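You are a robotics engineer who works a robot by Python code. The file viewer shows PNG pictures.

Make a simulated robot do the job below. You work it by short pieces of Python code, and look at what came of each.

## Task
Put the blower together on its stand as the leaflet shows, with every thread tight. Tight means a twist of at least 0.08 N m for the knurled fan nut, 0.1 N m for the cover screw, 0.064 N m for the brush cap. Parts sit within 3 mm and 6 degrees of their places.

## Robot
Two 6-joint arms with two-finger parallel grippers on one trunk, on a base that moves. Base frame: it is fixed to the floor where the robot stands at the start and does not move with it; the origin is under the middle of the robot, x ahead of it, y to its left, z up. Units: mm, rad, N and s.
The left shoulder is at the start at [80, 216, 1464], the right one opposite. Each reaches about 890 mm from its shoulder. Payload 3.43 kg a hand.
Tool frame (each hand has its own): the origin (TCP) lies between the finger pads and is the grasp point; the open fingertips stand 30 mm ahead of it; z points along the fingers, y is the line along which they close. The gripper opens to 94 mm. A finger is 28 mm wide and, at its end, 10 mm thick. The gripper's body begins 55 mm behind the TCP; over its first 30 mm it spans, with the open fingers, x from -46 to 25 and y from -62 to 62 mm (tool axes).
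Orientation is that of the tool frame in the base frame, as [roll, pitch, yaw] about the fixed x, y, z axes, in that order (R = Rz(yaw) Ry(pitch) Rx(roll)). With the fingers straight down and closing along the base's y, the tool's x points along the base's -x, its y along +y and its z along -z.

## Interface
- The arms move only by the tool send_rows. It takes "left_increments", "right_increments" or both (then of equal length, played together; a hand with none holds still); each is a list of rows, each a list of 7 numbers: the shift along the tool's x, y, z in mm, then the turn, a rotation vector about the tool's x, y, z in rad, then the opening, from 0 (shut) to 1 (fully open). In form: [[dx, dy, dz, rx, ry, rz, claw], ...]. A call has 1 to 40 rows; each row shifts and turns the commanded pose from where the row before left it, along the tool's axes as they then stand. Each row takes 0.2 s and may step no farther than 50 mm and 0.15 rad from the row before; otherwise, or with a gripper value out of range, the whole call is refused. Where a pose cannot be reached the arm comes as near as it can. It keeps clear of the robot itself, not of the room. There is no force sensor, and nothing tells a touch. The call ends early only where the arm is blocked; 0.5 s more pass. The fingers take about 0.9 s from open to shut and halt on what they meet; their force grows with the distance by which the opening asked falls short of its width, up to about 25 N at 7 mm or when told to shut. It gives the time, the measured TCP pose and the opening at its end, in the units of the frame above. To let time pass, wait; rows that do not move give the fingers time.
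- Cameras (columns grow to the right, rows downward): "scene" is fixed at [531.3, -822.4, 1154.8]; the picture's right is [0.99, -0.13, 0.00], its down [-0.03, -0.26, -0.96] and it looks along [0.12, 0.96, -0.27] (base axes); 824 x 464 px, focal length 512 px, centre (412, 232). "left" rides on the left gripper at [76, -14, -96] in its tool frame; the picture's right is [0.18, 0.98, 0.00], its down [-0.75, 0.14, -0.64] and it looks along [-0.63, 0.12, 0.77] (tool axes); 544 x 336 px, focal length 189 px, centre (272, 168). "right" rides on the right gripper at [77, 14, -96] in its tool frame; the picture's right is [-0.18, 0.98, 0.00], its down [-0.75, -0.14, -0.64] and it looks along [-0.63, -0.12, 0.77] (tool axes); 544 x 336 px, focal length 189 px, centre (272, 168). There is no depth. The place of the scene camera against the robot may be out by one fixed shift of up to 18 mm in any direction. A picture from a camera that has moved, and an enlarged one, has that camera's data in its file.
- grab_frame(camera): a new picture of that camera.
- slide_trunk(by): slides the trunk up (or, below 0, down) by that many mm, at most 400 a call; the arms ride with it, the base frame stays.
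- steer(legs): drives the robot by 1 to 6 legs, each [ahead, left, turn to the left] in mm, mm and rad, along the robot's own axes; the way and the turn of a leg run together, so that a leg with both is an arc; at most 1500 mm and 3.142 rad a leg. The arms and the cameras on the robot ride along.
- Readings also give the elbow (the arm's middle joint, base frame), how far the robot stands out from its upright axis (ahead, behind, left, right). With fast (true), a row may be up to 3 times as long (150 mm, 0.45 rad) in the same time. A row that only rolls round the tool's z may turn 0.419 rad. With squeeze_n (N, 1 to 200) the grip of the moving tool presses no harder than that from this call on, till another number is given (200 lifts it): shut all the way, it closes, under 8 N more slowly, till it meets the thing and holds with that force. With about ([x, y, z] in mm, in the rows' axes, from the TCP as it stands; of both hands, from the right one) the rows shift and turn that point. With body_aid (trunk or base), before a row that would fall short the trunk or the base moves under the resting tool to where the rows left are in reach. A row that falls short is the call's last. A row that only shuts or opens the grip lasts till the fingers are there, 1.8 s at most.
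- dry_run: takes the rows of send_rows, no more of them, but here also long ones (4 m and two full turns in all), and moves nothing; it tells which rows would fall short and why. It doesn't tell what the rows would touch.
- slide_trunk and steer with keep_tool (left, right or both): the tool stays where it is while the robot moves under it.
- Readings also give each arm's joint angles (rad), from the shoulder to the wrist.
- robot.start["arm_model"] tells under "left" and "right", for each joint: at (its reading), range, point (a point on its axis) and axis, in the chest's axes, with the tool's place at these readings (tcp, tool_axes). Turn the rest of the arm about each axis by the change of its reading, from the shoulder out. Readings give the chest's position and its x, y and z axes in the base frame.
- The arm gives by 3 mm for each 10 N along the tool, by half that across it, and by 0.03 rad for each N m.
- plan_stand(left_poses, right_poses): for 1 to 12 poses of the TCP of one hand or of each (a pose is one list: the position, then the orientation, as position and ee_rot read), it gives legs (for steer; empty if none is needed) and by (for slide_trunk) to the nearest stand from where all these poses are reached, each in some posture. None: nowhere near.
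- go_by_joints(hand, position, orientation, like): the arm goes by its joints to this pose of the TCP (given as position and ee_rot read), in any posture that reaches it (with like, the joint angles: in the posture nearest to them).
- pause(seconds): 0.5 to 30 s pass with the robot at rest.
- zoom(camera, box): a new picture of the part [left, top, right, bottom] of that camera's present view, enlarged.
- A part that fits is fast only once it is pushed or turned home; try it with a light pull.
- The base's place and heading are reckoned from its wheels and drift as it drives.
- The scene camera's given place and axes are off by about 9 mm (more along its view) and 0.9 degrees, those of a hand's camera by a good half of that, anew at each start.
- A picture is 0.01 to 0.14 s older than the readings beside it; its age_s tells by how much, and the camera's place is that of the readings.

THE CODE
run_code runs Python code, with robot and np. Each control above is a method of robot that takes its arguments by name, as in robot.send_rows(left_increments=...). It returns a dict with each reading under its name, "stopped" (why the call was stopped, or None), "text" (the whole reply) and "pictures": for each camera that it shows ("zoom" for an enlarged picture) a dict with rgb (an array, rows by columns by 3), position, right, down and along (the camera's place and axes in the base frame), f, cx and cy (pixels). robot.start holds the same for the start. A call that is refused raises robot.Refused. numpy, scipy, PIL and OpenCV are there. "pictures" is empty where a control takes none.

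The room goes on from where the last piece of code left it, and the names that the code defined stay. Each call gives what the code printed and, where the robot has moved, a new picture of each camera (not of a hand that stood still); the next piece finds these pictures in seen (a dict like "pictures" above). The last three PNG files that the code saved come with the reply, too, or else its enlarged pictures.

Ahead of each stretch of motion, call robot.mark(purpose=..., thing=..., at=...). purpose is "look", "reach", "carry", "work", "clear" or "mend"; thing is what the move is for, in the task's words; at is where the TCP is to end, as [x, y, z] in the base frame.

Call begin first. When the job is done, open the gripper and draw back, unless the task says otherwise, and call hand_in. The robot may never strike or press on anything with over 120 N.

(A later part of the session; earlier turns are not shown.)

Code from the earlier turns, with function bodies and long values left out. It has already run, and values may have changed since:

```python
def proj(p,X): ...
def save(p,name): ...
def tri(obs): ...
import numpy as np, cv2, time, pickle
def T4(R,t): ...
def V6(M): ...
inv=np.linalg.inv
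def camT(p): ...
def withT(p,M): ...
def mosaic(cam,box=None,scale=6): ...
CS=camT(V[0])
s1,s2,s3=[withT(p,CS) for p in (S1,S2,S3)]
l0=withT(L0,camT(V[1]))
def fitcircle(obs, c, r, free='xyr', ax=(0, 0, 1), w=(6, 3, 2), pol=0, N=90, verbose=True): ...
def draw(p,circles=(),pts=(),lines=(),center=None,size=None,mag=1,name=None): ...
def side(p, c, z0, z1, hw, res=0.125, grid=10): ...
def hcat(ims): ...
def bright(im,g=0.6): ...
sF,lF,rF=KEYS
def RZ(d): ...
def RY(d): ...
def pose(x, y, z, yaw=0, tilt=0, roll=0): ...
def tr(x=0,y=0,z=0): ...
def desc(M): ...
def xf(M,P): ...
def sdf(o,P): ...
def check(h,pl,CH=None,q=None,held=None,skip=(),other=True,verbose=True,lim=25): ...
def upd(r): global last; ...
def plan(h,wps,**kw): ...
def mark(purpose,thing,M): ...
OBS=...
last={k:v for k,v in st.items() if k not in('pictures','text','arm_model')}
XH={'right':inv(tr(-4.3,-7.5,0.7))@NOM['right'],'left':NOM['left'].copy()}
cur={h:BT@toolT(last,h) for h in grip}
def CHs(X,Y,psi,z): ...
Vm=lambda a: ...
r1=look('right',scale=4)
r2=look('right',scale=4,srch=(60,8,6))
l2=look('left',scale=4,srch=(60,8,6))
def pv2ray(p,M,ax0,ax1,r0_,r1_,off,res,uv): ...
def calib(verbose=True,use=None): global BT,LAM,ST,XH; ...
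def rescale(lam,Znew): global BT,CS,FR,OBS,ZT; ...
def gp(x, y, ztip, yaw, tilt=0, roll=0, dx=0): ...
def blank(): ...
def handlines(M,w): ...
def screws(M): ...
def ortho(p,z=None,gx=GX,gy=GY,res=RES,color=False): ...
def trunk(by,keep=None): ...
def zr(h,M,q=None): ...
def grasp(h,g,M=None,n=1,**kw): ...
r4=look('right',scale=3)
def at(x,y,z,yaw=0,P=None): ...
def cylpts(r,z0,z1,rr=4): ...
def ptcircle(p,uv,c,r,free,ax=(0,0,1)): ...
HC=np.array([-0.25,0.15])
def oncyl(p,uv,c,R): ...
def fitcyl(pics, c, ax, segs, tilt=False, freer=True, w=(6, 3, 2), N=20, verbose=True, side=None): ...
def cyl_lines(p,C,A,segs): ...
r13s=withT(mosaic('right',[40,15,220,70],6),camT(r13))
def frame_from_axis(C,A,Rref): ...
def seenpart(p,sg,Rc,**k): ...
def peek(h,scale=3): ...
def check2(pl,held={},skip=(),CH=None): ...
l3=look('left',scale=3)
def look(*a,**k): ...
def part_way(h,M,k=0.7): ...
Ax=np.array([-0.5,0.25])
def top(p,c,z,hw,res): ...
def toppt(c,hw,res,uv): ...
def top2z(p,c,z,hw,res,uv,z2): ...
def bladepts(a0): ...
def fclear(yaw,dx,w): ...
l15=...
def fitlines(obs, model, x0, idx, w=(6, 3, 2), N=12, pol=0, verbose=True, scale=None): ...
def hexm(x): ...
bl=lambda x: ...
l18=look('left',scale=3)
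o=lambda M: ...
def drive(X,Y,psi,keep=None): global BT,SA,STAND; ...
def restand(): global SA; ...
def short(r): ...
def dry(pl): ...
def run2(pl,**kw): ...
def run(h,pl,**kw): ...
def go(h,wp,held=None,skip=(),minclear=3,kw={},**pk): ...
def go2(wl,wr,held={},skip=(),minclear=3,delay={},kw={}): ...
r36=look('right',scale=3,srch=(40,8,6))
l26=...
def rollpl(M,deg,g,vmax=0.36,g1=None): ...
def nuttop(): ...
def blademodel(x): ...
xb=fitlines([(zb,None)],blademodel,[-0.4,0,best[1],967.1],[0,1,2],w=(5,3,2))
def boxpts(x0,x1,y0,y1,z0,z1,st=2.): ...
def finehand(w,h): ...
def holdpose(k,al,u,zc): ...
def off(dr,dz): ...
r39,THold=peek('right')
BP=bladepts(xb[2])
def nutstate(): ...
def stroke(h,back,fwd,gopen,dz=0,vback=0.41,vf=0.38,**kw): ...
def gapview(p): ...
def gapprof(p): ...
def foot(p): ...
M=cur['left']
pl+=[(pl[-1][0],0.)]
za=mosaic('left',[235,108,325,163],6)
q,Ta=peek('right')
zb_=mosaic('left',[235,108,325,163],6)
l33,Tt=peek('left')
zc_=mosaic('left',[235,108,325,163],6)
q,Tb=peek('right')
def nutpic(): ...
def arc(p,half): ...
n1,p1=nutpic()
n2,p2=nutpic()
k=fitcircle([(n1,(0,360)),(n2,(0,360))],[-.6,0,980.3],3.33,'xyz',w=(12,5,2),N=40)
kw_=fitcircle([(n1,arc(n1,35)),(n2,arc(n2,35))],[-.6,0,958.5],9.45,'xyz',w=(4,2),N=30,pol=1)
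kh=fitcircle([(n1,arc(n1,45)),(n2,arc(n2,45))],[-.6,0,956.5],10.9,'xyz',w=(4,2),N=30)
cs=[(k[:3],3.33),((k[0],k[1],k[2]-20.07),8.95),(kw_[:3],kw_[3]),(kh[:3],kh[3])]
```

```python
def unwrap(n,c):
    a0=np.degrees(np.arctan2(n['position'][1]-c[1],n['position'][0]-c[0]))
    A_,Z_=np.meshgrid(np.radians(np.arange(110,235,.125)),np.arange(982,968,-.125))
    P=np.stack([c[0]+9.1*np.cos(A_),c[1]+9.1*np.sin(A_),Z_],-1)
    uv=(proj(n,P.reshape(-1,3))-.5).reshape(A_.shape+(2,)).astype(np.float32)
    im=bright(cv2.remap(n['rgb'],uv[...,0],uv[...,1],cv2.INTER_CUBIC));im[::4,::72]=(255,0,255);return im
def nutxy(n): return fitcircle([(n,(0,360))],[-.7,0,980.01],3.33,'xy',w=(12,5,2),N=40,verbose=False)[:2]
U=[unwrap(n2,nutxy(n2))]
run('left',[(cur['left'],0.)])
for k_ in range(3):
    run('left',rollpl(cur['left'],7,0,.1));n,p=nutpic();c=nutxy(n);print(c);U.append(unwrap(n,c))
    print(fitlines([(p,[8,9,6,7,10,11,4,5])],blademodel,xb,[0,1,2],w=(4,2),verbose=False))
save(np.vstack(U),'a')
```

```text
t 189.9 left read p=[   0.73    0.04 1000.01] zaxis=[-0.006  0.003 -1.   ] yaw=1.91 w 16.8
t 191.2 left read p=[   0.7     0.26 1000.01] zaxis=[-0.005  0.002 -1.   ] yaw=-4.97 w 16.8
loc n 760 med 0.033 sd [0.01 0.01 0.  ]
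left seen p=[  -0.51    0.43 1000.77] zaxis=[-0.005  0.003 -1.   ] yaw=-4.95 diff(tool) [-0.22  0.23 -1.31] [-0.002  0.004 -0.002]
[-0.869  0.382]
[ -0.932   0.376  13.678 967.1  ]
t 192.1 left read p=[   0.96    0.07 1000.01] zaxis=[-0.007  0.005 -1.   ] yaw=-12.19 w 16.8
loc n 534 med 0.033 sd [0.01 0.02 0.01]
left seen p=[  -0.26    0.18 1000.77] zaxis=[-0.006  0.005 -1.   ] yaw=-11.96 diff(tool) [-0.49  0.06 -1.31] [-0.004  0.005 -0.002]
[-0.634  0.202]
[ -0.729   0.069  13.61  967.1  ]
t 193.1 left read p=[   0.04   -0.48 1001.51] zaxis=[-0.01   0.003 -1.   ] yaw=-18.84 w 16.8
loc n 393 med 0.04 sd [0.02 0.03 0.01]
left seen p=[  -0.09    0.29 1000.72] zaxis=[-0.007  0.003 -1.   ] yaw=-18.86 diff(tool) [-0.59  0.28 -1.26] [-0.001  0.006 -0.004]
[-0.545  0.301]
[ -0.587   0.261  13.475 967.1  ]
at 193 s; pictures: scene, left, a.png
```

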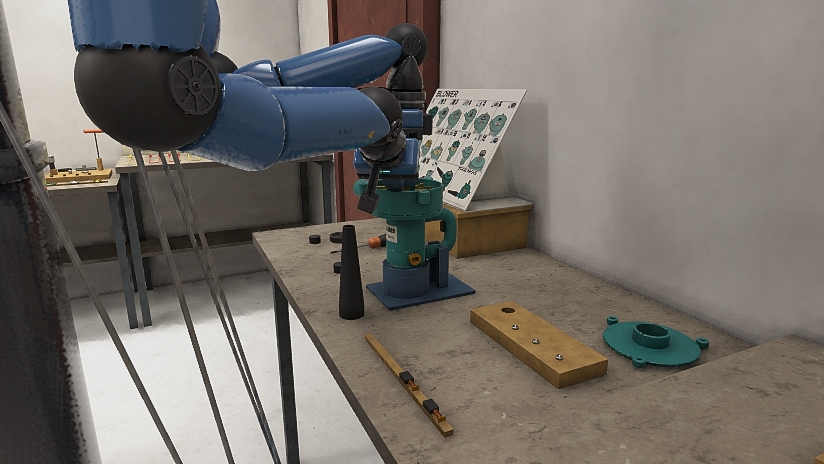

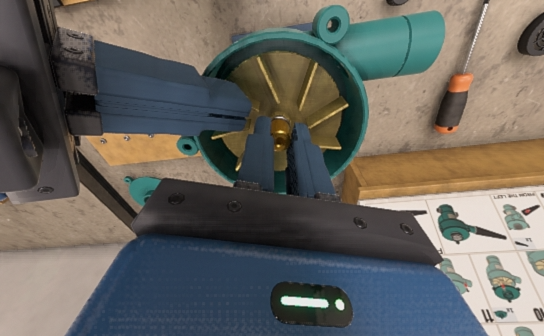

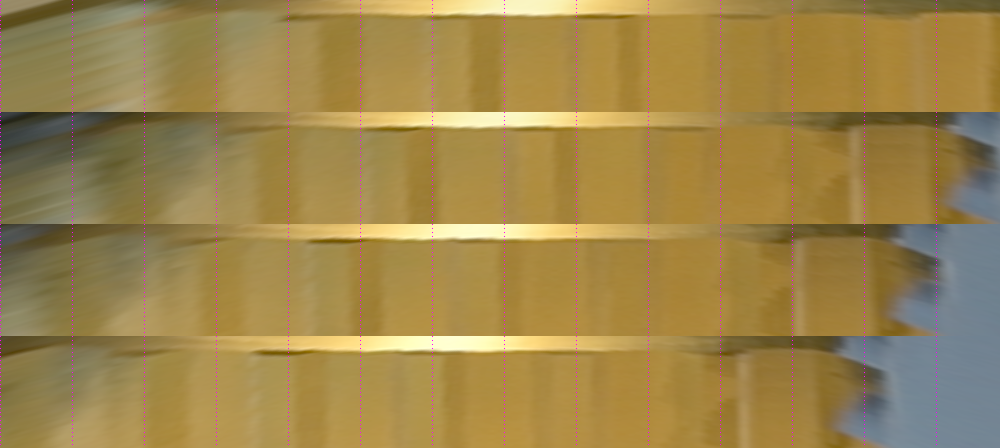

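```python
def nutz(n1,n2):
    k=fitcircle([(n1,(0,360)),(n2,(0,360))],[-.6,0,979.8],3.33,'xyz',w=(12,5,2),N=40);print('nut bottom',k[2]-21.07)
    kw_=fitcircle([(n1,arc(n1,35)),(n2,arc(n2,35))],[-.6,0,958.5],9.45,'xyz',w=(4,2),N=30,pol=1)
    kh=fitcircle([(n1,arc(n1,45)),(n2,arc(n2,45))],[-.6,0,956.4],10.9,'xyz',w=(4,2),N=30)
    cs=[(k[:3],3.33),((k[0],k[1],k[2]-20.07),8.95),(kw_[:3],kw_[3]),(kh[:3],kh[3])]
    save(hcat([bright(draw(n,cs,center=(0,0,970),size=(190,260),mag=2)) for n in (n1,n2)]),'a')
run('left',rollpl(cur['left'],153,0,.3))
q,Tb=peek('right');print('holder',V6(inv(THold)@Tb)[:3],last['right_grip_width'])
run('left',[(cur['left'],.24)]);n1,p1=nutpic()
run('left',rollpl(cur['left'],-175,.24,.41));n2,p2=nutpic()
nutz(n1,n2)
```

```text
t 195.4 left read p=[  -0.28    0.15 1001.11] zaxis=[ 0.001  0.001 -1.   ] yaw=-172.22 w 17.1
loc n 1021 med 0.055 sd [0.02 0.01 0.01]
right seen p=[-41.65 -45.55 991.32] zaxis=[ 0.444  0.701 -0.558] yaw=57.76 diff(tool) [-0.15  0.37  0.57] [ 0.002  0.004 -0.004]
holder [-0.15   0.56   0.025] 1.1
t 196.1 left read p=[  -0.97   -0.67 1000.21] zaxis=[-0.     0.001 -1.   ] yaw=-172.22 w 22.9
loc n 1080 med 0.032 sd [0.01 0.01 0.  ]
left seen p=[ -0.75   1.13 999.83] zaxis=[ 0.001  0.001 -1.   ] yaw=-172.19 diff(tool) [ 0.12 -0.9  -0.36] [0.001 0.002 0.002]
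t 198.3 left read p=[   0.28    1.23 1000.41] zaxis=[-0.001  0.002 -1.   ] yaw=2.94 w 22.9
loc n 1098 med 0.034 sd [0.01 0.01 0.  ]
left seen p=[ -0.22   0.62 999.61] zaxis=[-0.001  0.003 -1.   ] yaw=2.99 diff(tool) [-0.55  0.37 -0.14] [-0.002 -0.001 -0.001]
circle [ -0.23  -0.13 979.98   3.33] n 67 med 0.42
nut bottom 958.9057152285955
circle [  0.06  -0.14 958.22   9.45] n 47 med 0.26
circle [ -0.31  -0.24 955.85  10.9 ] n 58 med 0.18
at 198 s; pictures: scene, left, a.png
```

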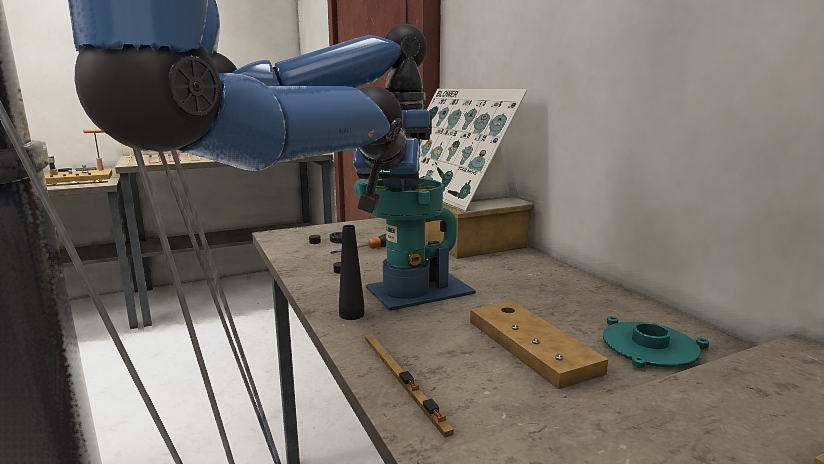

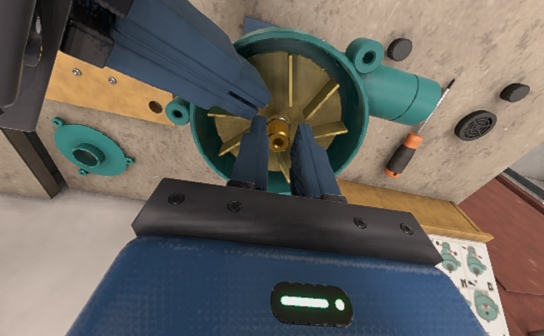

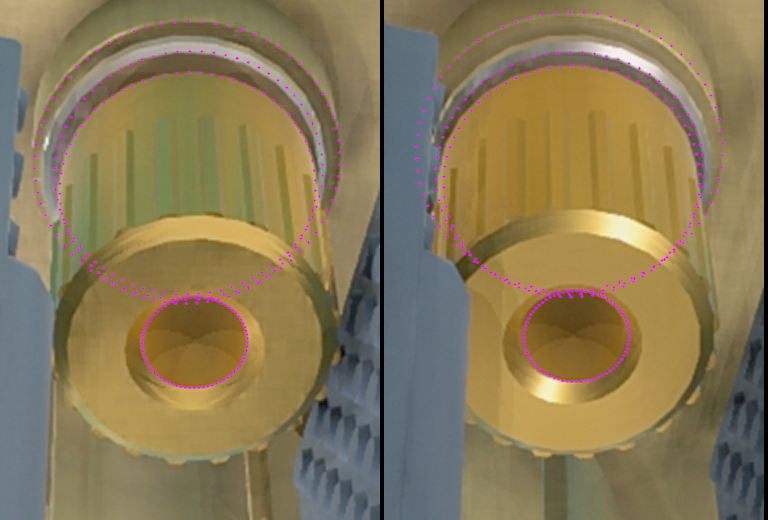

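```python
def unwrap2(n,c):
    a0=np.degrees(np.arctan2(n['position'][1]-c[1],n['position'][0]-c[0]))
    A_,Z_=np.meshgrid(np.radians(a0+np.arange(-55,55,.125)),np.arange(981.5,974,-.125))
    P=np.stack([c[0]+9.1*np.cos(A_),c[1]+9.1*np.sin(A_),Z_],-1)
    uv=(proj(n,P.reshape(-1,3))-.5).reshape(A_.shape+(2,)).astype(np.float32)
    im=cv2.remap(n['rgb'],uv[...,0],uv[...,1],cv2.INTER_CUBIC).astype(np.float32);im=(im-im.mean((0,1)))/im[20:].std()*25+128
    im=np.clip(im,0,255).astype(np.uint8);im[::4,::72]=(255,0,255);return im
run('left',[(cur['left'],0.)])
n,p=nutpic();U=[unwrap2(n,nutxy(n))]
def steps(k,deg=7):
    for k_ in range(k):
        run('left',rollpl(cur['left'],deg,0,.1));n,p=nutpic();c=nutxy(n);U.append(unwrap2(n,c))
        q,Tb=peek('right',2);print('>>> nut',c,'in hand',xf(inv(camT(p)@inv(XH['left'])),np.r_[c,980])[:2],'holder',V6(inv(THold)@Tb)[:3],'fan',fitlines([(p,[8,9,6,7,10,11,4,5])],blademodel,xb,[0,1,2],w=(4,2),verbose=False)[2].round(2))
    save(np.vstack(U),'a')
steps(5)
```

```text
t 199.2 left read p=[   0.46   -1.14 1000.61] zaxis=[-0.001  0.002 -1.   ] yaw=2.94 w 16.5
loc n 1097 med 0.034 sd [0.01 0.01 0.  ]
left seen p=[   0.1     0.39 1000.31] zaxis=[-0.001  0.001 -1.   ] yaw=3.05 diff(tool) [-0.85  0.12 -0.84] [-0.001 -0.001 -0.002]
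t 200.1 left read p=[   0.27   -1.07 1000.61] zaxis=[-0.002 -0.001 -1.   ] yaw=-3.82 w 16.5
loc n 789 med 0.033 sd [0.01 0.01 0.  ]
left seen p=[  -0.15    0.42 1000.29] zaxis=[-0.    -0.002 -1.   ] yaw=-3.63 diff(tool) [-0.58  0.24 -0.83] [ 0.002 -0.002 -0.007]
loc n 916 med 0.084 sd [0.03 0.02 0.02]
right seen p=[-41.55 -45.2  991.61] zaxis=[ 0.444  0.702 -0.556] yaw=57.77 diff(tool) [-0.59  0.48  0.69] [ 0.002  0.001 -0.004]
>>> nut [-0.533  0.269] in hand [ 0.377 -0.141] holder [-0.592  0.671  0.15 ] fan 12.8
t 201.0 left read p=[   0.05   -1.11 1000.61] zaxis=[ 0.001 -0.002 -1.   ] yaw=-10.70 w 16.4
loc n 561 med 0.03 sd [0.01 0.02 0.01]
left seen p=[  -0.21    0.27 1000.3 ] zaxis=[ 0.    -0.003 -1.   ] yaw=-10.67 diff(tool) [-0.51  0.15 -0.84] [ 0.002 -0.002 -0.007]
loc n 913 med 0.083 sd [0.03 0.02 0.02]
right seen p=[-41.49 -45.19 991.68] zaxis=[ 0.444  0.703 -0.556] yaw=57.74 diff(tool) [-0.67  0.43  0.7 ] [ 0.002  0.001 -0.003]
>>> nut [-0.415  0.113] in hand [ 0.183 -0.145] holder [-0.672  0.619  0.153] fan 12.65
t 201.8 left read p=[   0.11   -1.23 1000.61] zaxis=[-0.003 -0.001 -1.   ] yaw=-17.51 w 16.4
loc n 407 med 0.04 sd [0.02 0.03 0.01]
left seen p=[  -0.23    0.21 1000.29] zaxis=[-0.002 -0.002 -1.   ] yaw=-17.48 diff(tool) [-0.5   0.15 -0.82] [ 0.002 -0.    -0.01 ]
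loc n 919 med 0.076 sd [0.03 0.02 0.01]
right seen p=[-41.5  -45.21 991.66] zaxis=[ 0.444  0.702 -0.556] yaw=57.75 diff(tool) [-0.64  0.43  0.69] [ 0.002  0.001 -0.004]
>>> nut [-0.416  0.049] in hand [ 0.109 -0.166] holder [-0.642  0.616  0.143] fan 12.71
t 202.6 left read p=[  -0.01   -1.3  1000.61] zaxis=[-0.004 -0.002 -1.   ] yaw=-24.86 w 16.4
loc n 334 med 0.043 sd [0.02 0.03 0.01]
left seen p=[  -0.32    0.07 1000.29] zaxis=[-0.002 -0.002 -1.   ] yaw=-24.66 diff(tool) [-0.45  0.04 -0.83] [ 0.003 -0.001 -0.007]
loc n 920 med 0.087 sd [0.03 0.02 0.02]
right seen p=[-41.38 -45.58 991.64] zaxis=[ 0.445  0.702 -0.556] yaw=57.76 diff(tool) [-0.48  0.13  0.49] [ 0.002  0.001 -0.005]
>>> nut [-0.515 -0.061] in hand [ 0.101 -0.141] holder [-0.485  0.318 -0.055] fan 13.27
t 203.6 left read p=[  -0.08   -1.17 1000.61] zaxis=[-0.002 -0.003 -1.   ] yaw=-32.31 w 16.4
loc n 354 med 0.047 sd [0.03 0.02 0.01]
left seen p=[  -0.41    0.23 1000.31] zaxis=[-0.003 -0.003 -1.   ] yaw=-32.13 diff(tool) [-0.28  0.19 -0.84] [ 0.003 -0.001  0.001]
loc n 919 med 0.086 sd [0.03 0.02 0.02]
right seen p=[-41.29 -45.63 991.67] zaxis=[ 0.444  0.702 -0.557] yaw=57.80 diff(tool) [-0.51  0.03  0.47] [ 0.002  0.002 -0.006]
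>>> nut [-0.62   0.087] in hand [ 0.087 -0.156] holder [-0.517  0.212 -0.069] fan 13.71
at 204 s; pictures: scene, left, a.png
```

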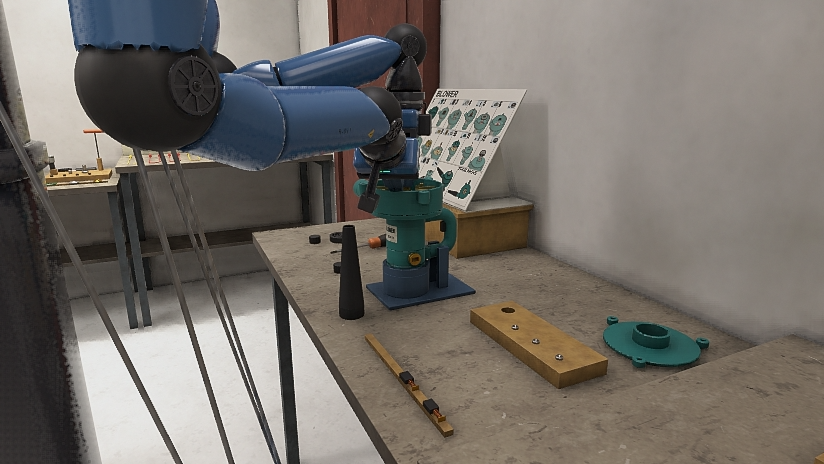

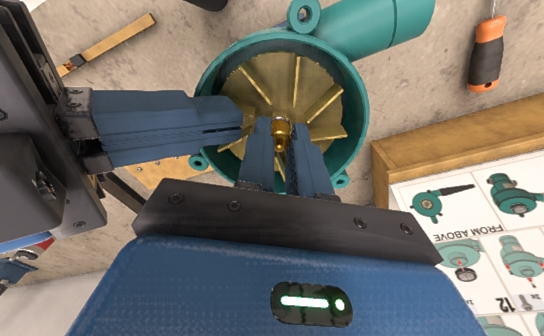

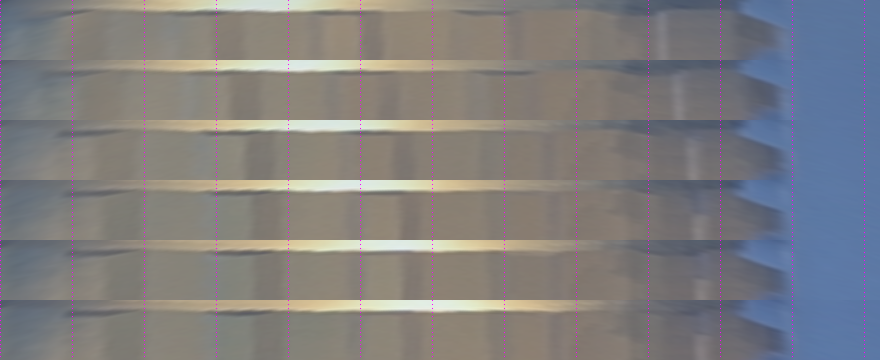

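```python
steps(1)
```

```text
t 204.4 left read p=[   0.11   -0.92 1000.61] zaxis=[-0.003 -0.002 -1.   ] yaw=-38.95 w 16.4
loc n 409 med 0.044 sd [0.03 0.02 0.01]
left seen p=[  -0.2     0.38 1000.3 ] zaxis=[-0.004 -0.002 -1.   ] yaw=-38.87 diff(tool) [-0.32  0.46 -0.84] [ 0.003  0.001 -0.003]
loc n 906 med 0.08 sd [0.03 0.02 0.02]
right seen p=[-41.1  -45.43 991.68] zaxis=[ 0.445  0.702 -0.556] yaw=57.77 diff(tool) [-0.67 -0.02  0.69] [ 0.003  0.002 -0.006]
>>> nut [-0.45   0.284] in hand [ 0.091 -0.157] holder [-0.678  0.169  0.152] fan 13.86
at 204 s; pictures: scene, left, a.png
```

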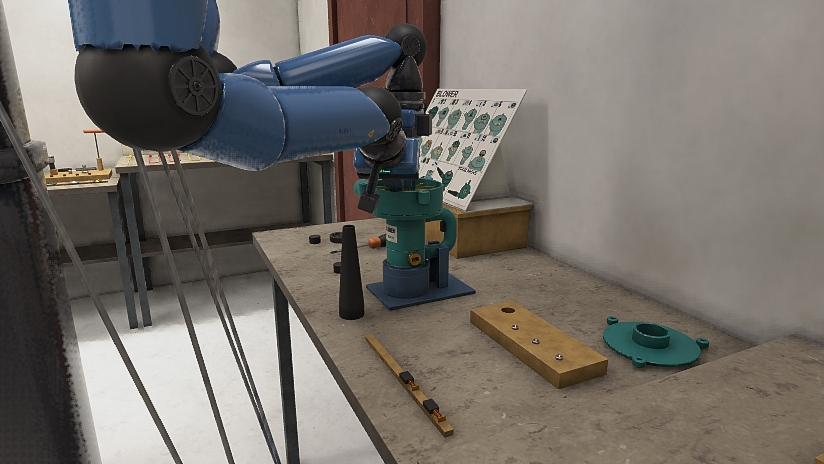

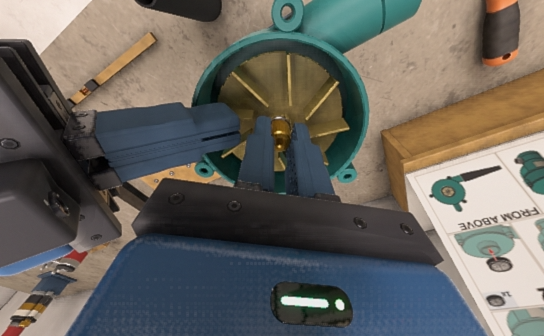

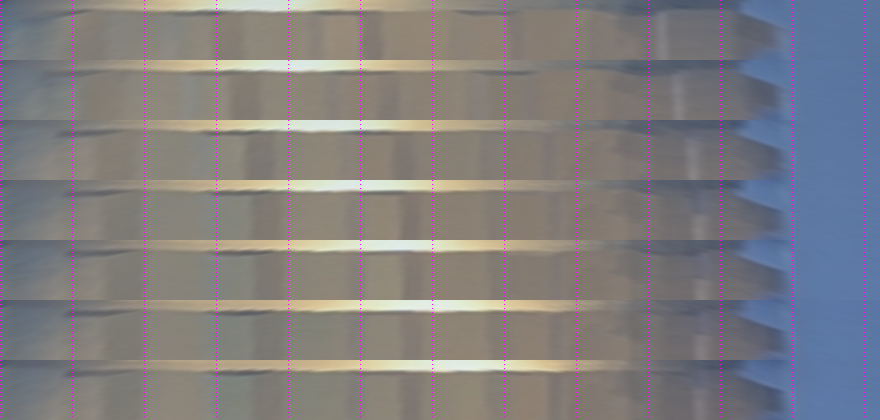

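```python
cv=fitcircle([(sF,(0,360)),(r36,(0,360)),(r2,(0,360))],[253,-347,785],23.5,'xyzr',w=(8,4,2))
LG=[]
for c in [(253-8.5,-347+76),(253+70,-347-31),(253-62,-347-45)]:
    pass
save(hcat([side(sF,cv[:2],735,815,95,res=0.2),top(r36,cv[:2],770,95,0.3)]),'a')
```

```text
circle [ 251.38 -347.46  786.01   21.97] n 251 med 0.19
at 204 s; pictures: a.png
```

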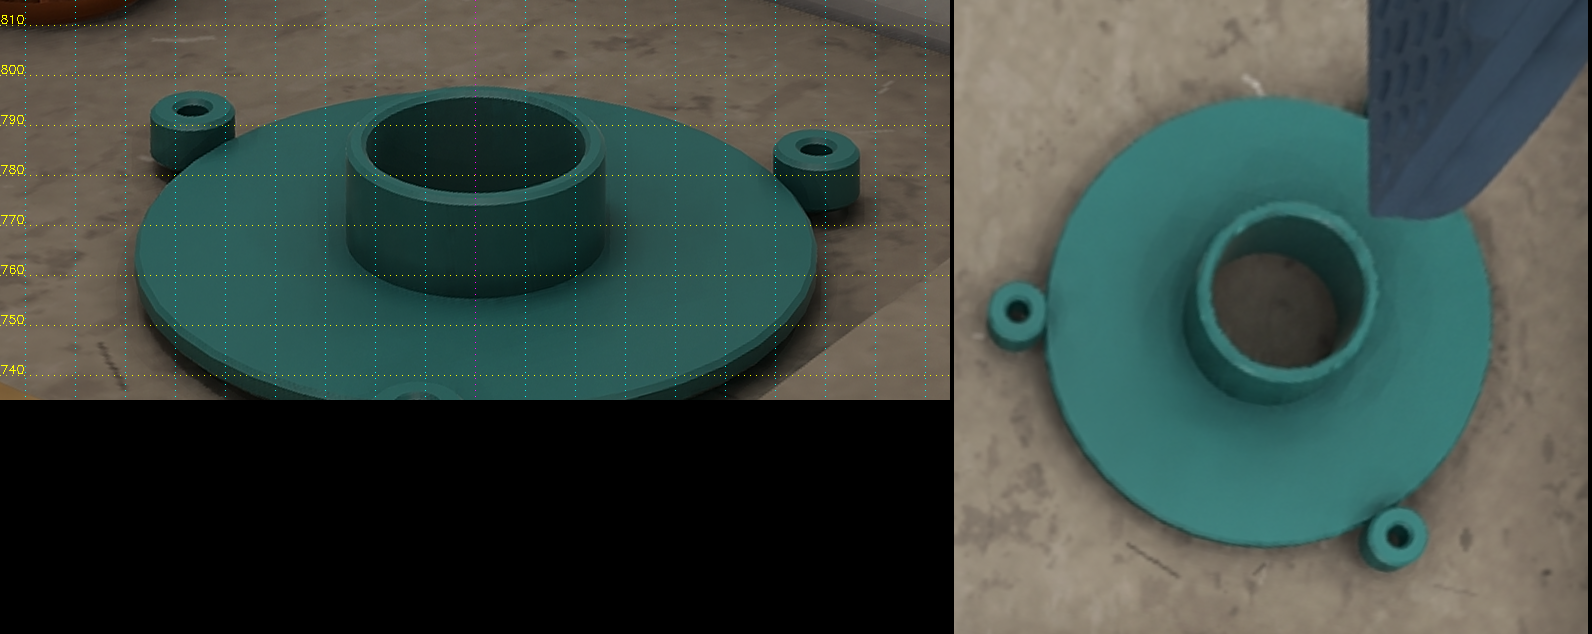

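```python
LG=[]
for a_,pics in((88.5,[sF,r2,r36,r4]),(208.5,[sF,r36]),(328.5,[sF,r2,r4])):
    c=cv[:2]+76.2*np.array([np.cos(np.radians(a_)),np.sin(np.radians(a_))])
    LG.append(fitcircle([(p,(0,360)) for p in pics],[*c,771.5],3,'xyzr',w=(7,4,2),N=40))
LG=np.array(LG);d=LG[:,:2]-cv[:2];print(np.degrees(np.arctan2(d[:,1],d[:,0]))%120,np.linalg.norm(d,axis=1),LG[:,:2].mean(0))
SC=[fitcircle([(sF,(20,200)),(r13s,(0,360)),(r1,(0,360))],[69.2,y_,786.3],4.9,'xyzr',w=(5,3,2),N=40) for y_ in(-250,-300.3,-350.3)]
im1=ortho(l18,z=774,gx=(-70,160),gy=(265,335),res=.25)[0][::-1,::-1];im2=ortho(l2,z=774,gx=(-70,160),gy=(265,335),res=.25)[0][::-1,::-1]
save(hcat([im1,im2,side(sF,SC[1][:2],778,794,9,res=0.04,grid=2),top(r13s,SC[0][:2],787,7,0.035)]),'a')
```

```text
circle [ 252.18 -271.35  772.      3.34] n 147 med 0.14
circle [ 185.   -384.88  772.14    3.28] n 79 med 0.25
circle [ 316.86 -386.21  772.12    3.24] n 118 med 0.24
[89.398 89.418 89.383] [76.111 76.2   76.092] [ 251.347 -347.482]
circle [  69.42 -250.12  786.95    5.11] n 94 med 0.37
circle [  68.9  -299.88  786.97    4.63] n 95 med 0.6
circle [  69.43 -350.11  786.84    5.01] n 70 med 0.29
at 204 s; pictures: a.png
```

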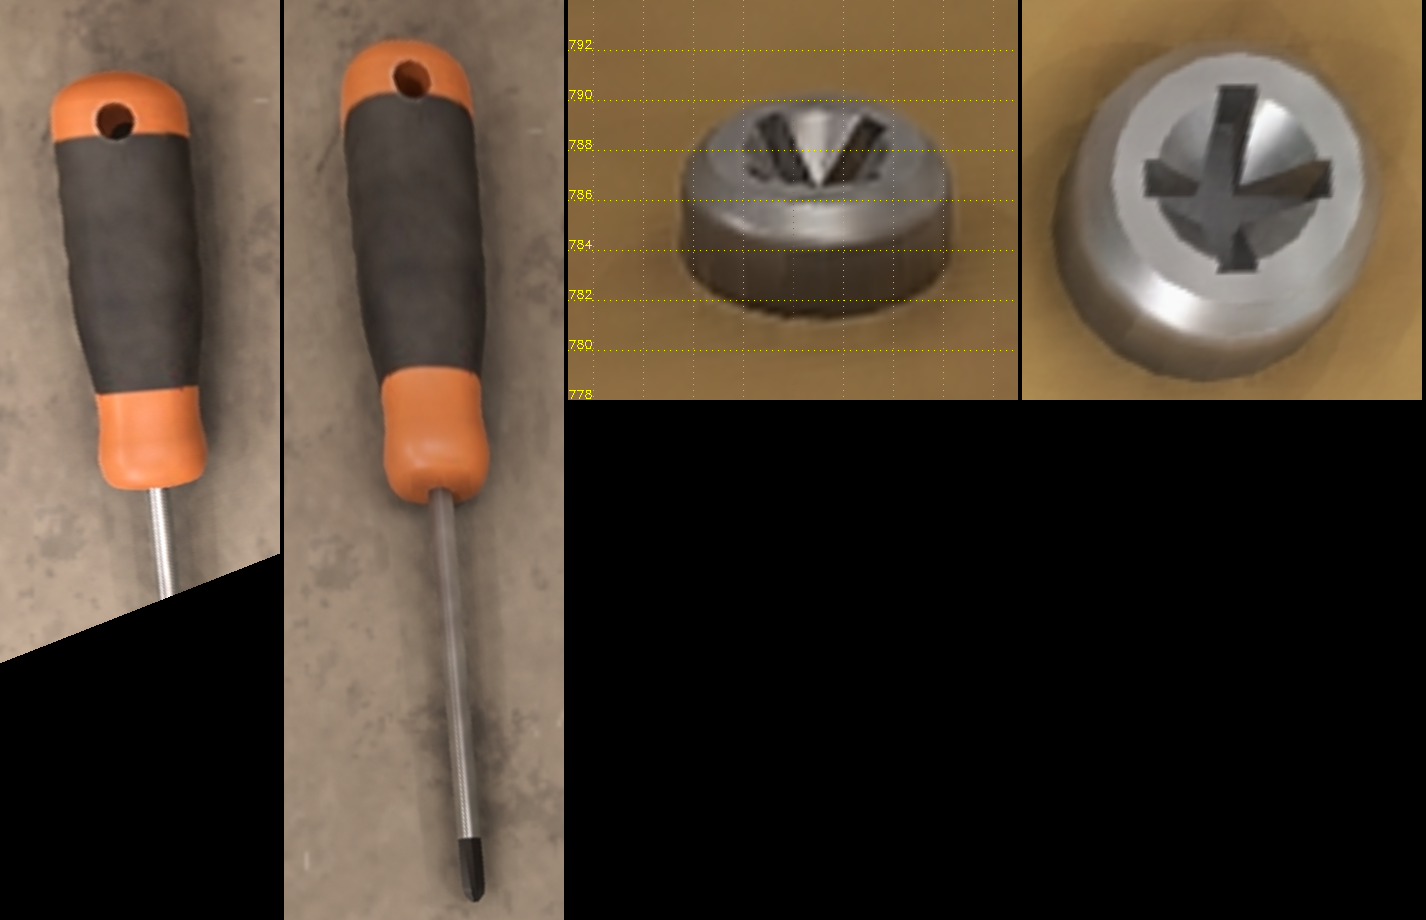

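```python
CV=np.array([251.36,-347.47])
tipS,_=tri([(s1,(362,527)),(l0,(1260,400))]);print('tip',tipS)
Gc=gp(*CV,772,-14);Gd=gp(84,298.3,764.5,4.2)
print(zr('right',Gc),zr('left',Gd))
OBS['cover']=('c',*CV,86,760,773);OBS['inlet']=('c',*CV,26,760,787);OBS['nutin']=('c',*Ax,9,958,981)
mark('clear','knurled fan nut',tr(0,0,245)@Gd)
run2({'left':[(cur['left'],.25)],'right':[(cur['right'],.09)]})
mark('reach','cover',Gc)
wl=[(tr(0,0,26)@cur['left'],.25,.6),(pose(45,160,1038,-10),.45),(tr(0,0,245)@Gd,.54)]
wr=[(off(12,16),.09,.5),(off(75,55),.2),(pose(40,-230,1050,20,25),.55),(tr(0,0,240)@Gc,.74)]
r=go2(wl,wr,skip=('nutin',),minclear=0,delay={'left':3})
if r:
    trunk(-185)
    r40=look('right',srch=(30,6));l35=look('left',srch=(30,6))
    save(hcat([draw(r40,[(cv[:3],cv[3])]+[(l[:3],l[3]) for l in LG],center=(*CV,775),size=(640,480)),draw(l35,center=(84,298,776),size=(480,480))]),'a')
```

```text
tip [-63.957 287.93  765.838]
(1098, 1298) (1198, 1448)
t 205.1 left read p=[   0.37   -1.1  1000.21] zaxis=[-0.003 -0.002 -1.   ] yaw=-38.95 w 23.3
t 205.1 right read p=[-41.27 -46.09 991.61] zaxis=[ 0.445  0.702 -0.556] yaw=57.74 w 7.8
left rows 17 unreach [] q_end [ 0.46  0.46  0.    1.37 -0.   -1.83 -0.4 ] maxdq 0.11 
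  near {}
right rows 17 unreach [] q_end [-0.02  0.87  0.    0.64 -0.   -1.51  0.28] maxdq 0.31 
  near {('hand', 'rim'): (1.4, 0)}
arms apart 9.0 0
t 209.5 left read p=[  84.26  298.09 1041.01] zaxis=[-0.001  0.004 -1.   ] yaw=4.20 w 50.2
t 209.5 right read p=[ 254.07 -346.04 1043.9 ] zaxis=[ 0.003 -0.005 -1.   ] yaw=-14.19 w 71.5
trunk -185.0 [255.6, -187.5, 1321.3] [-653.0, 187.0]
loc n 285 med 0.065 sd [0.03 0.06 0.03]
right seen p=[ 251.89 -346.69  859.28] zaxis=[ 0.003 -0.005 -1.   ] yaw=-14.04 diff(tool) [-0.33  0.88 -2.28] [ 0.004 -0.004  0.001]
loc n 648 med 0.027 sd [0.01 0.01 0.  ]
left seen p=[ 84.44 299.61 856.49] zaxis=[ 0.     0.003 -1.   ] yaw=4.25 diff(tool) [-0.54  1.28 -1.99] [-0.003 -0.001 -0.001]
at 212 s; pictures: scene, right, left, a.png
```

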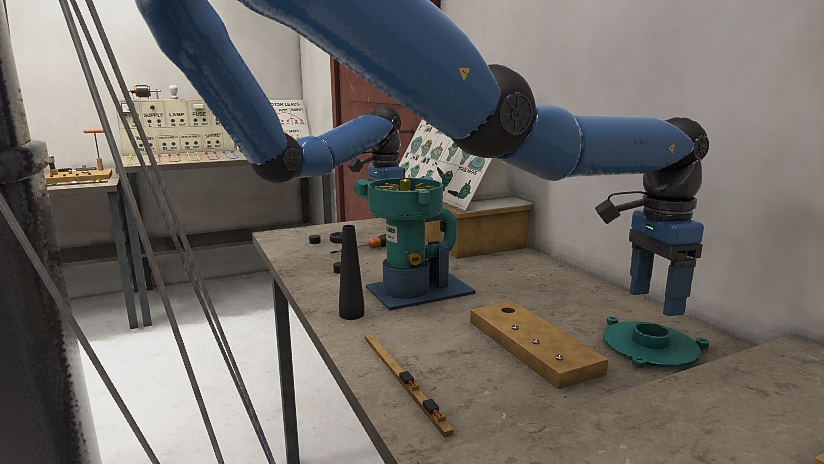

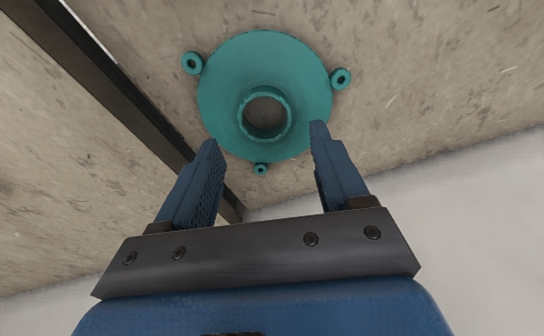

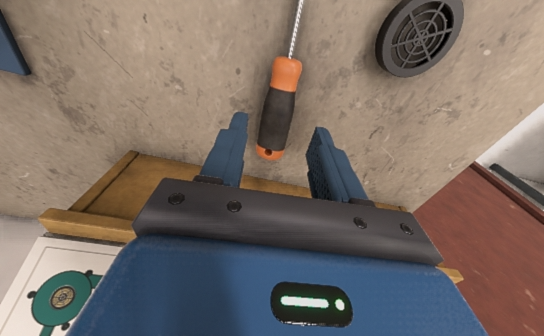

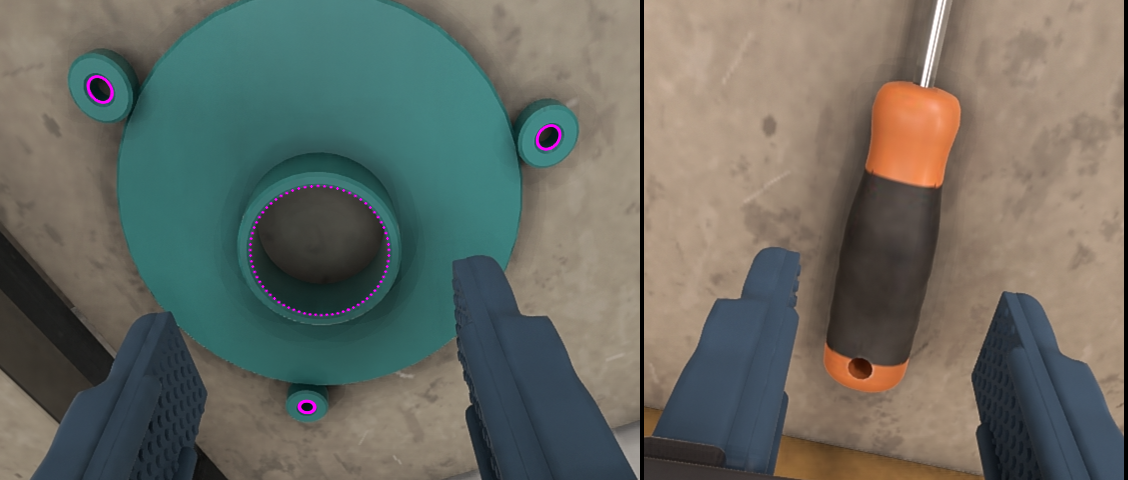

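```python
d0=np.array([208,15.3,10.]);d0/=np.linalg.norm(d0)
Cd,Ad,Rd=fitcyl([l35,l2,l3,l26,l15],tipS,d0,[(20,98,3)],tilt=True,w=(8,4,2))
print('yaw',np.degrees(np.arctan2(Ad[1],Ad[0])),'slope',np.degrees(np.arcsin(Ad[2])))
SD0=frame_from_axis(Cd,Ad,RY(90))   # z from tip to handle
hc=Cd+Ad*163;print(hc)
ydg=np.degrees(np.arctan2(Ad[1],Ad[0]));sl=np.degrees(np.arcsin(Ad[2]))
Gd=pose(*hc,ydg,sl)@tr(0,0,-17.5);print(desc(Gd),xf(inv(Gd),Cd),xf(Gd,np.array([[14.,0,30],[-14,0,30]])))
trunk(-30)
r=go2([(tr(0,0,15)@Gd,.52,.6),(Gd,.52,.3)],[(tr(0,0,15)@Gc,.72,.5),(Gc,.72,.3)],skip=('cover','inlet','table'))
if r:
    r41=look('right');l36=look('left');print(V6(inv(Gc)@cur['right']),V6(inv(Gd)@cur['left']))
    save(hcat([draw(r41,[(cv[:3],cv[3])],center=(*CV,775),size=(640,400)),draw(l36,pts=[Cd+Ad*t for t in (80,100,163,207)],center=hc,size=(480,400))]),'a')
```

```text
cyl [-63.94 288.23 765.01] [0.994 0.08  0.078] [1.18] n 153 med 0.16
yaw 4.618937447951062 slope 4.471109706681274
[ 98.037 301.319 777.718]
p=[ 96.68 301.21 795.17] zaxis=[ 0.078  0.006 -0.997] yaw=4.62 [163.    0.   17.5] [[ 85.096 300.274 764.165]
 [112.92  302.522 766.348]]
trunk -30.0 [255.4, -187.4, 1291.1] [-623.0, 217.0]
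left rows 5 unreach [] q_end [ 0.47  0.45  0.    1.3   0.03 -1.67 -0.4 ] maxdq 0.06 
  near {}
right rows 5 unreach [] q_end [-0.02  0.92  0.    0.46 -0.   -1.38  0.28] maxdq 0.08 
  near {}
arms apart 321.0 4
t 215.0 left read p=[ 97.48 300.23 794.81] zaxis=[ 0.075  0.008 -0.997] yaw=4.78 w 48.6
t 215.0 right read p=[ 252.5  -348.05  801.7 ] zaxis=[-0.002  0.006 -1.   ] yaw=-14.08 w 68.5
loc n 174 med 0.061 sd [0.05 0.05 0.03]
right seen p=[ 252.06 -348.08  800.98] zaxis=[-0.002  0.006 -1.   ] yaw=-14.02 diff(tool) [-0.83 -0.42  1.02] [-0.005  0.003  0.   ]
loc n 408 med 0.028 sd [0.01 0.01 0.  ]
left seen p=[ 96.23 301.   793.85] zaxis=[ 0.076  0.007 -0.997] yaw=4.71 diff(tool) [ 0.56 -0.17  1.28] [-0.001  0.001 -0.001]
[-0.829 -0.425  1.023 -0.006  0.003  0.   ] [ 0.564 -0.168  1.275 -0.001  0.001 -0.001]
at 215 s; pictures: scene, right, left, a.png
```

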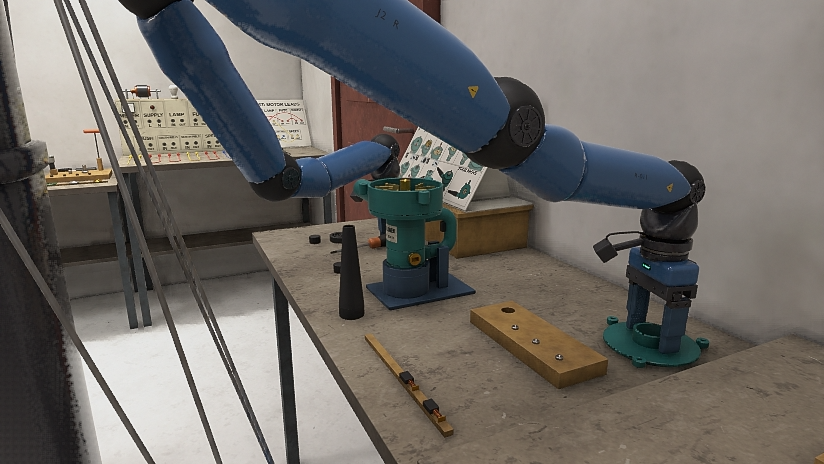

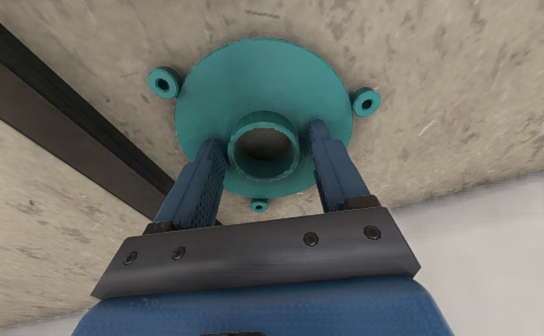

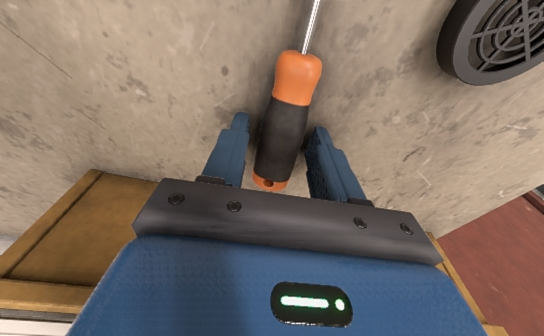

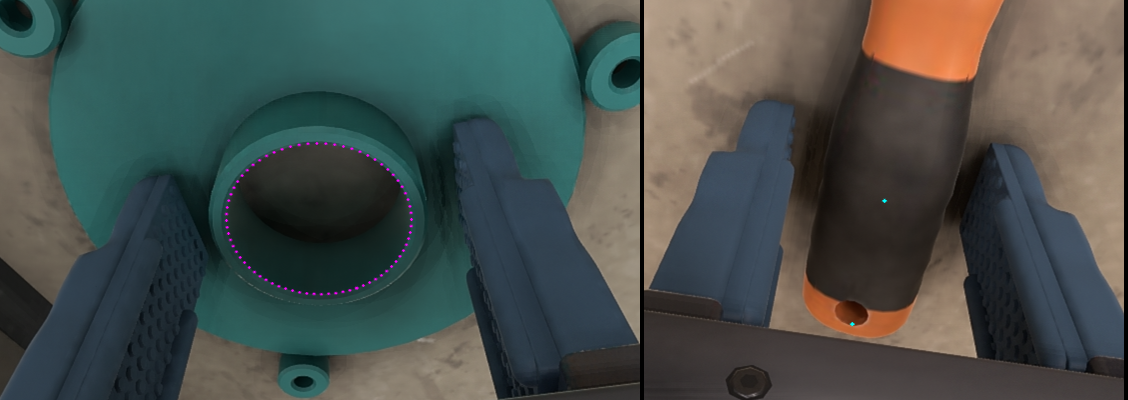

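```python
run2({'left':[(cur['left'],0.)],'right':[(cur['right'],0.)]})
r42=look('right');l37=look('left');GD=cur['left'].copy()
c=fitcircle([(r42,(0,360))],cv[:3],cv[3],'xy',w=(5,2))
L2=np.array([fitcircle([(r42,(0,360))],l[:3],l[3],'xy',w=(6,3,2),N=40) for l in LG])
d=L2[:,:2]-L2[:,:2].mean(0);an=(np.degrees(np.arctan2(d[:,1],d[:,0]))%120);print(an,L2[:,:2].mean(0))
PC=inv(cur['right'])@T4(RZ(an.mean()),[c[0],c[1],760]);print(PC[:3,3])
del OBS['cover'],OBS['inlet']
mark('carry','cover',at(*HC,970,150,PC))
if 48<last['right_grip_width']<54 and 25<last['left_grip_width']<35:
    trunk(216)
    r43=look('right');l38=look('left')
    Pp=cur['right']@PC
    sv=withT(mosaic('scene',[590,130,740,230],6),CS);sd=withT(mosaic('scene',[330,140,430,200],6),CS)
    save(hcat([side(sv,Pp[:2,3],965,1010,92,res=0.2,grid=5),sd['rgb']]),'a')
```

```text
t 216.4 left read p=[ 97.5  298.65 794.31] zaxis=[ 0.075  0.008 -0.997] yaw=4.78 w 32.6
t 216.4 right read p=[ 252.19 -348.37  801.8 ] zaxis=[ 0.001  0.005 -1.   ] yaw=-13.96 w 51.3
loc n 192 med 0.06 sd [0.05 0.05 0.03]
right seen p=[ 251.76 -348.44  801.21] zaxis=[ 0.     0.005 -1.   ] yaw=-14.03 diff(tool) [ 0.2  -0.41 -0.24] [ 0.    -0.002  0.   ]
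loc n 421 med 0.027 sd [0.01 0.01 0.  ]
left seen p=[ 96.3  300.54 793.34] zaxis=[ 0.076  0.007 -0.997] yaw=4.70 diff(tool) [ 0.01 -0.47  0.51] [-0.  0.  0.]
circle [ 250.69 -347.92  786.01   21.97] n 84 med 0.17
circle [ 251.49 -271.83  772.      3.34] n 40 med 0.08
circle [ 184.38 -385.18  772.14    3.28] n 40 med 0.26
circle [ 316.16 -386.63  772.12    3.24] n 40 med 0.13
[89.386 89.364 89.387] [ 250.68  -347.882]
[ 1.128  0.019 41.215]
trunk 216.0 [255.7, -186.2, 1506.5] [-839.0, 1.0]
loc n 290 med 0.056 sd [0.04 0.12 0.05]
right seen p=[ 252.03 -348.24 1016.4 ] zaxis=[ 0.001  0.004 -1.   ] yaw=-14.02 diff(tool) [-0.21  0.25  0.81] [ 0.002 -0.001 -0.   ]
loc n 929 med 0.031 sd [0.01 0.01 0.01]
left seen p=[  96.76  301.14 1009.11] zaxis=[ 0.076  0.007 -0.997] yaw=4.70 diff(tool) [-0.5   0.56  0.28] [ 0.  0. -0.]
at 220 s; pictures: scene, right, left, a.png
```

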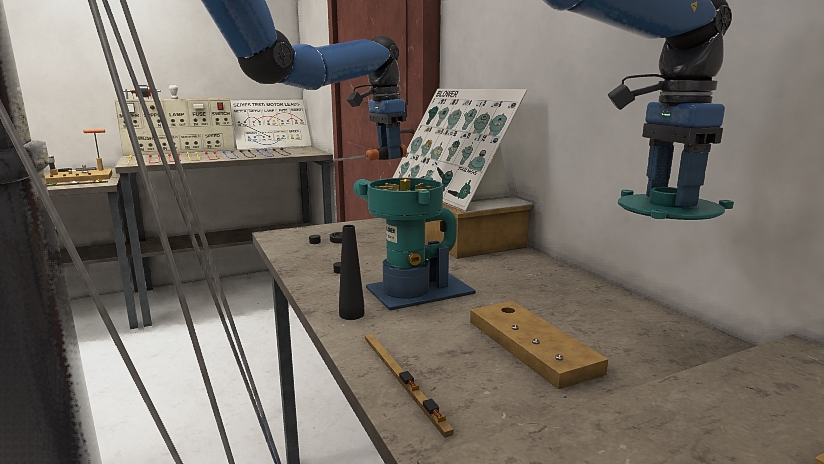

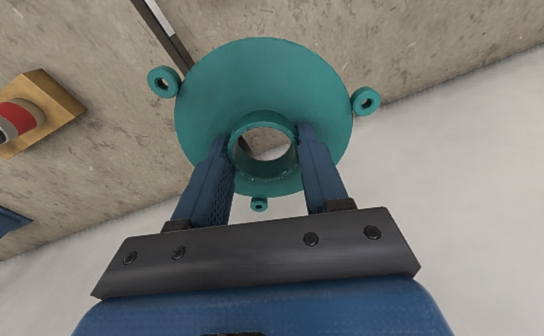

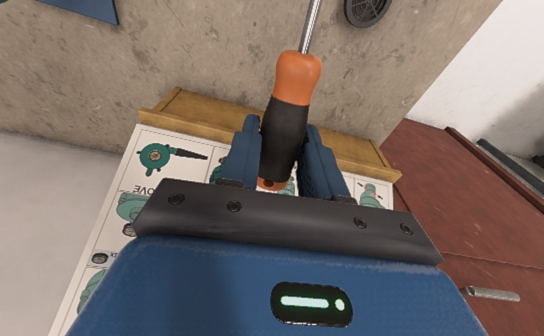

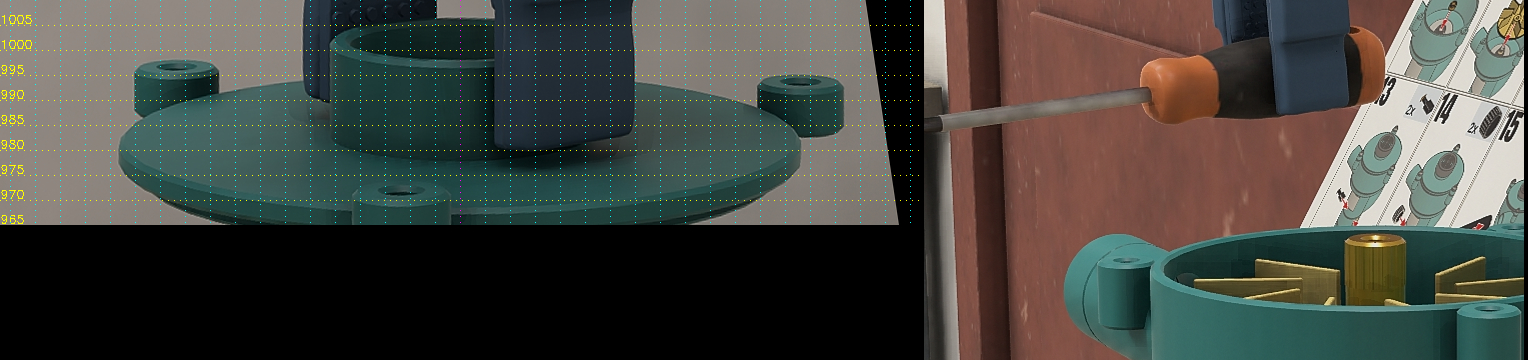

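```python
import inspect
print(desc(cur['right']) if callable(desc) else '', desc(cur['left']))
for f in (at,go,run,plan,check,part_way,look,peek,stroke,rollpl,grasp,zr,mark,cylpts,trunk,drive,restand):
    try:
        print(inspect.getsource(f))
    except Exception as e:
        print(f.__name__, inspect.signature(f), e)
print(OBS.keys())
print(PC)
```

```text
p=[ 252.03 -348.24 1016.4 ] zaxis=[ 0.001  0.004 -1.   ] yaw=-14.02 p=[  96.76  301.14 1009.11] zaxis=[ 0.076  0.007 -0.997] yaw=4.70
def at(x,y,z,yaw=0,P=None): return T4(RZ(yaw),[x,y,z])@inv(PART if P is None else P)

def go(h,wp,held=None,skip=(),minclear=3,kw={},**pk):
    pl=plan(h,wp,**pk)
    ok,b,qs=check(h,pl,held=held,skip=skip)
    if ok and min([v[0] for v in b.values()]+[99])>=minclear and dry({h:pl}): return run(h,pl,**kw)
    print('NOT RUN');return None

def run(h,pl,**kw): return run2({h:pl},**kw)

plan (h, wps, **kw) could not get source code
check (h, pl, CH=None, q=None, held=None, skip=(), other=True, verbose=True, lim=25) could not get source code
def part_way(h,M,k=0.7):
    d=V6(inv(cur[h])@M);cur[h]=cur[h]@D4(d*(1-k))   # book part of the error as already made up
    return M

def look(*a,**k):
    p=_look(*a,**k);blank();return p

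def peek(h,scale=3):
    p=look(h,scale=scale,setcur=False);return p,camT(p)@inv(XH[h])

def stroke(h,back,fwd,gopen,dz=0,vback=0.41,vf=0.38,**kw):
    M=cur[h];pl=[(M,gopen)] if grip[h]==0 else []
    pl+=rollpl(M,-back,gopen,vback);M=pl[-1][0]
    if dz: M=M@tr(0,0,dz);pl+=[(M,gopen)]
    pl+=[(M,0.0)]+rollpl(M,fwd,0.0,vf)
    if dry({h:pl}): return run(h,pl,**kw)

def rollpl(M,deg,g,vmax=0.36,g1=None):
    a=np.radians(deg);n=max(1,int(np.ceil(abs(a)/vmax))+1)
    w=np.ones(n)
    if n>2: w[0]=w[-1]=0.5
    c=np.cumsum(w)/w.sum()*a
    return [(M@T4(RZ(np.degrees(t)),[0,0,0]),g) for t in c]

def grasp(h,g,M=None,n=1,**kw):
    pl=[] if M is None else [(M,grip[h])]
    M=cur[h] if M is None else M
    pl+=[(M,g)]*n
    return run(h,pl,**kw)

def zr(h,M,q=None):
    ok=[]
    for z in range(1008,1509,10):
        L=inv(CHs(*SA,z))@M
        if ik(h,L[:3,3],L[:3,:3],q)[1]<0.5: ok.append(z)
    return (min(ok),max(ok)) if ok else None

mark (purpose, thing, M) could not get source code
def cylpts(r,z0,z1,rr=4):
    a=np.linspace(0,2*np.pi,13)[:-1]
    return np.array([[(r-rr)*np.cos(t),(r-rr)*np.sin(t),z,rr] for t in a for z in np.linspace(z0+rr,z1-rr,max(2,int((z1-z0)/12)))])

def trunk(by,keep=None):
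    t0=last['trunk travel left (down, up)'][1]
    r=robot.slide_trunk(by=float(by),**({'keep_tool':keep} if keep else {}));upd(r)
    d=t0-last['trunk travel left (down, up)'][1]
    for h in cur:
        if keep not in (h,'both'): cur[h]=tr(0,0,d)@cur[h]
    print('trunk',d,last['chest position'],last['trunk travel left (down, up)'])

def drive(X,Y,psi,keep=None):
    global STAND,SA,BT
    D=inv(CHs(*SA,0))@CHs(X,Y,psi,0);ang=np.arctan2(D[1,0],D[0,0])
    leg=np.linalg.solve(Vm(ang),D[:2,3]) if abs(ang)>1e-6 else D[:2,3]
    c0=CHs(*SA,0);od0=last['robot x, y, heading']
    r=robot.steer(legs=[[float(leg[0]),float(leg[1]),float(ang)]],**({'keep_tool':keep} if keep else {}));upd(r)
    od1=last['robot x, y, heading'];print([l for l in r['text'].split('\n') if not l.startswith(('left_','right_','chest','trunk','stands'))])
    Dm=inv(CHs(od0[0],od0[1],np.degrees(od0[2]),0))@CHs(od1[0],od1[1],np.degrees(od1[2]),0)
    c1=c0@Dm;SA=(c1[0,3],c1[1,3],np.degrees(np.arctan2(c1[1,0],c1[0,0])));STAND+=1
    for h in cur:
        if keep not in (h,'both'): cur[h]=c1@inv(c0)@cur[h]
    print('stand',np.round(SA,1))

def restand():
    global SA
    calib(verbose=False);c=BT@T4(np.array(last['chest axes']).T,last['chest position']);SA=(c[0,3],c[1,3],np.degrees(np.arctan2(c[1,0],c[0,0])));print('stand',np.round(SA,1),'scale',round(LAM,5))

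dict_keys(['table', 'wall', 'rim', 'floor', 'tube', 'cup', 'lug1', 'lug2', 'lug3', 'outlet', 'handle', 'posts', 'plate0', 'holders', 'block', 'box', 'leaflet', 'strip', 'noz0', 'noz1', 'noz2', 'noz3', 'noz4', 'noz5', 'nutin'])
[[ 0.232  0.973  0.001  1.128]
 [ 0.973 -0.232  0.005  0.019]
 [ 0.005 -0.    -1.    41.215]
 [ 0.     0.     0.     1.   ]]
at 220 s; pictures: none, as the robot has not moved
```

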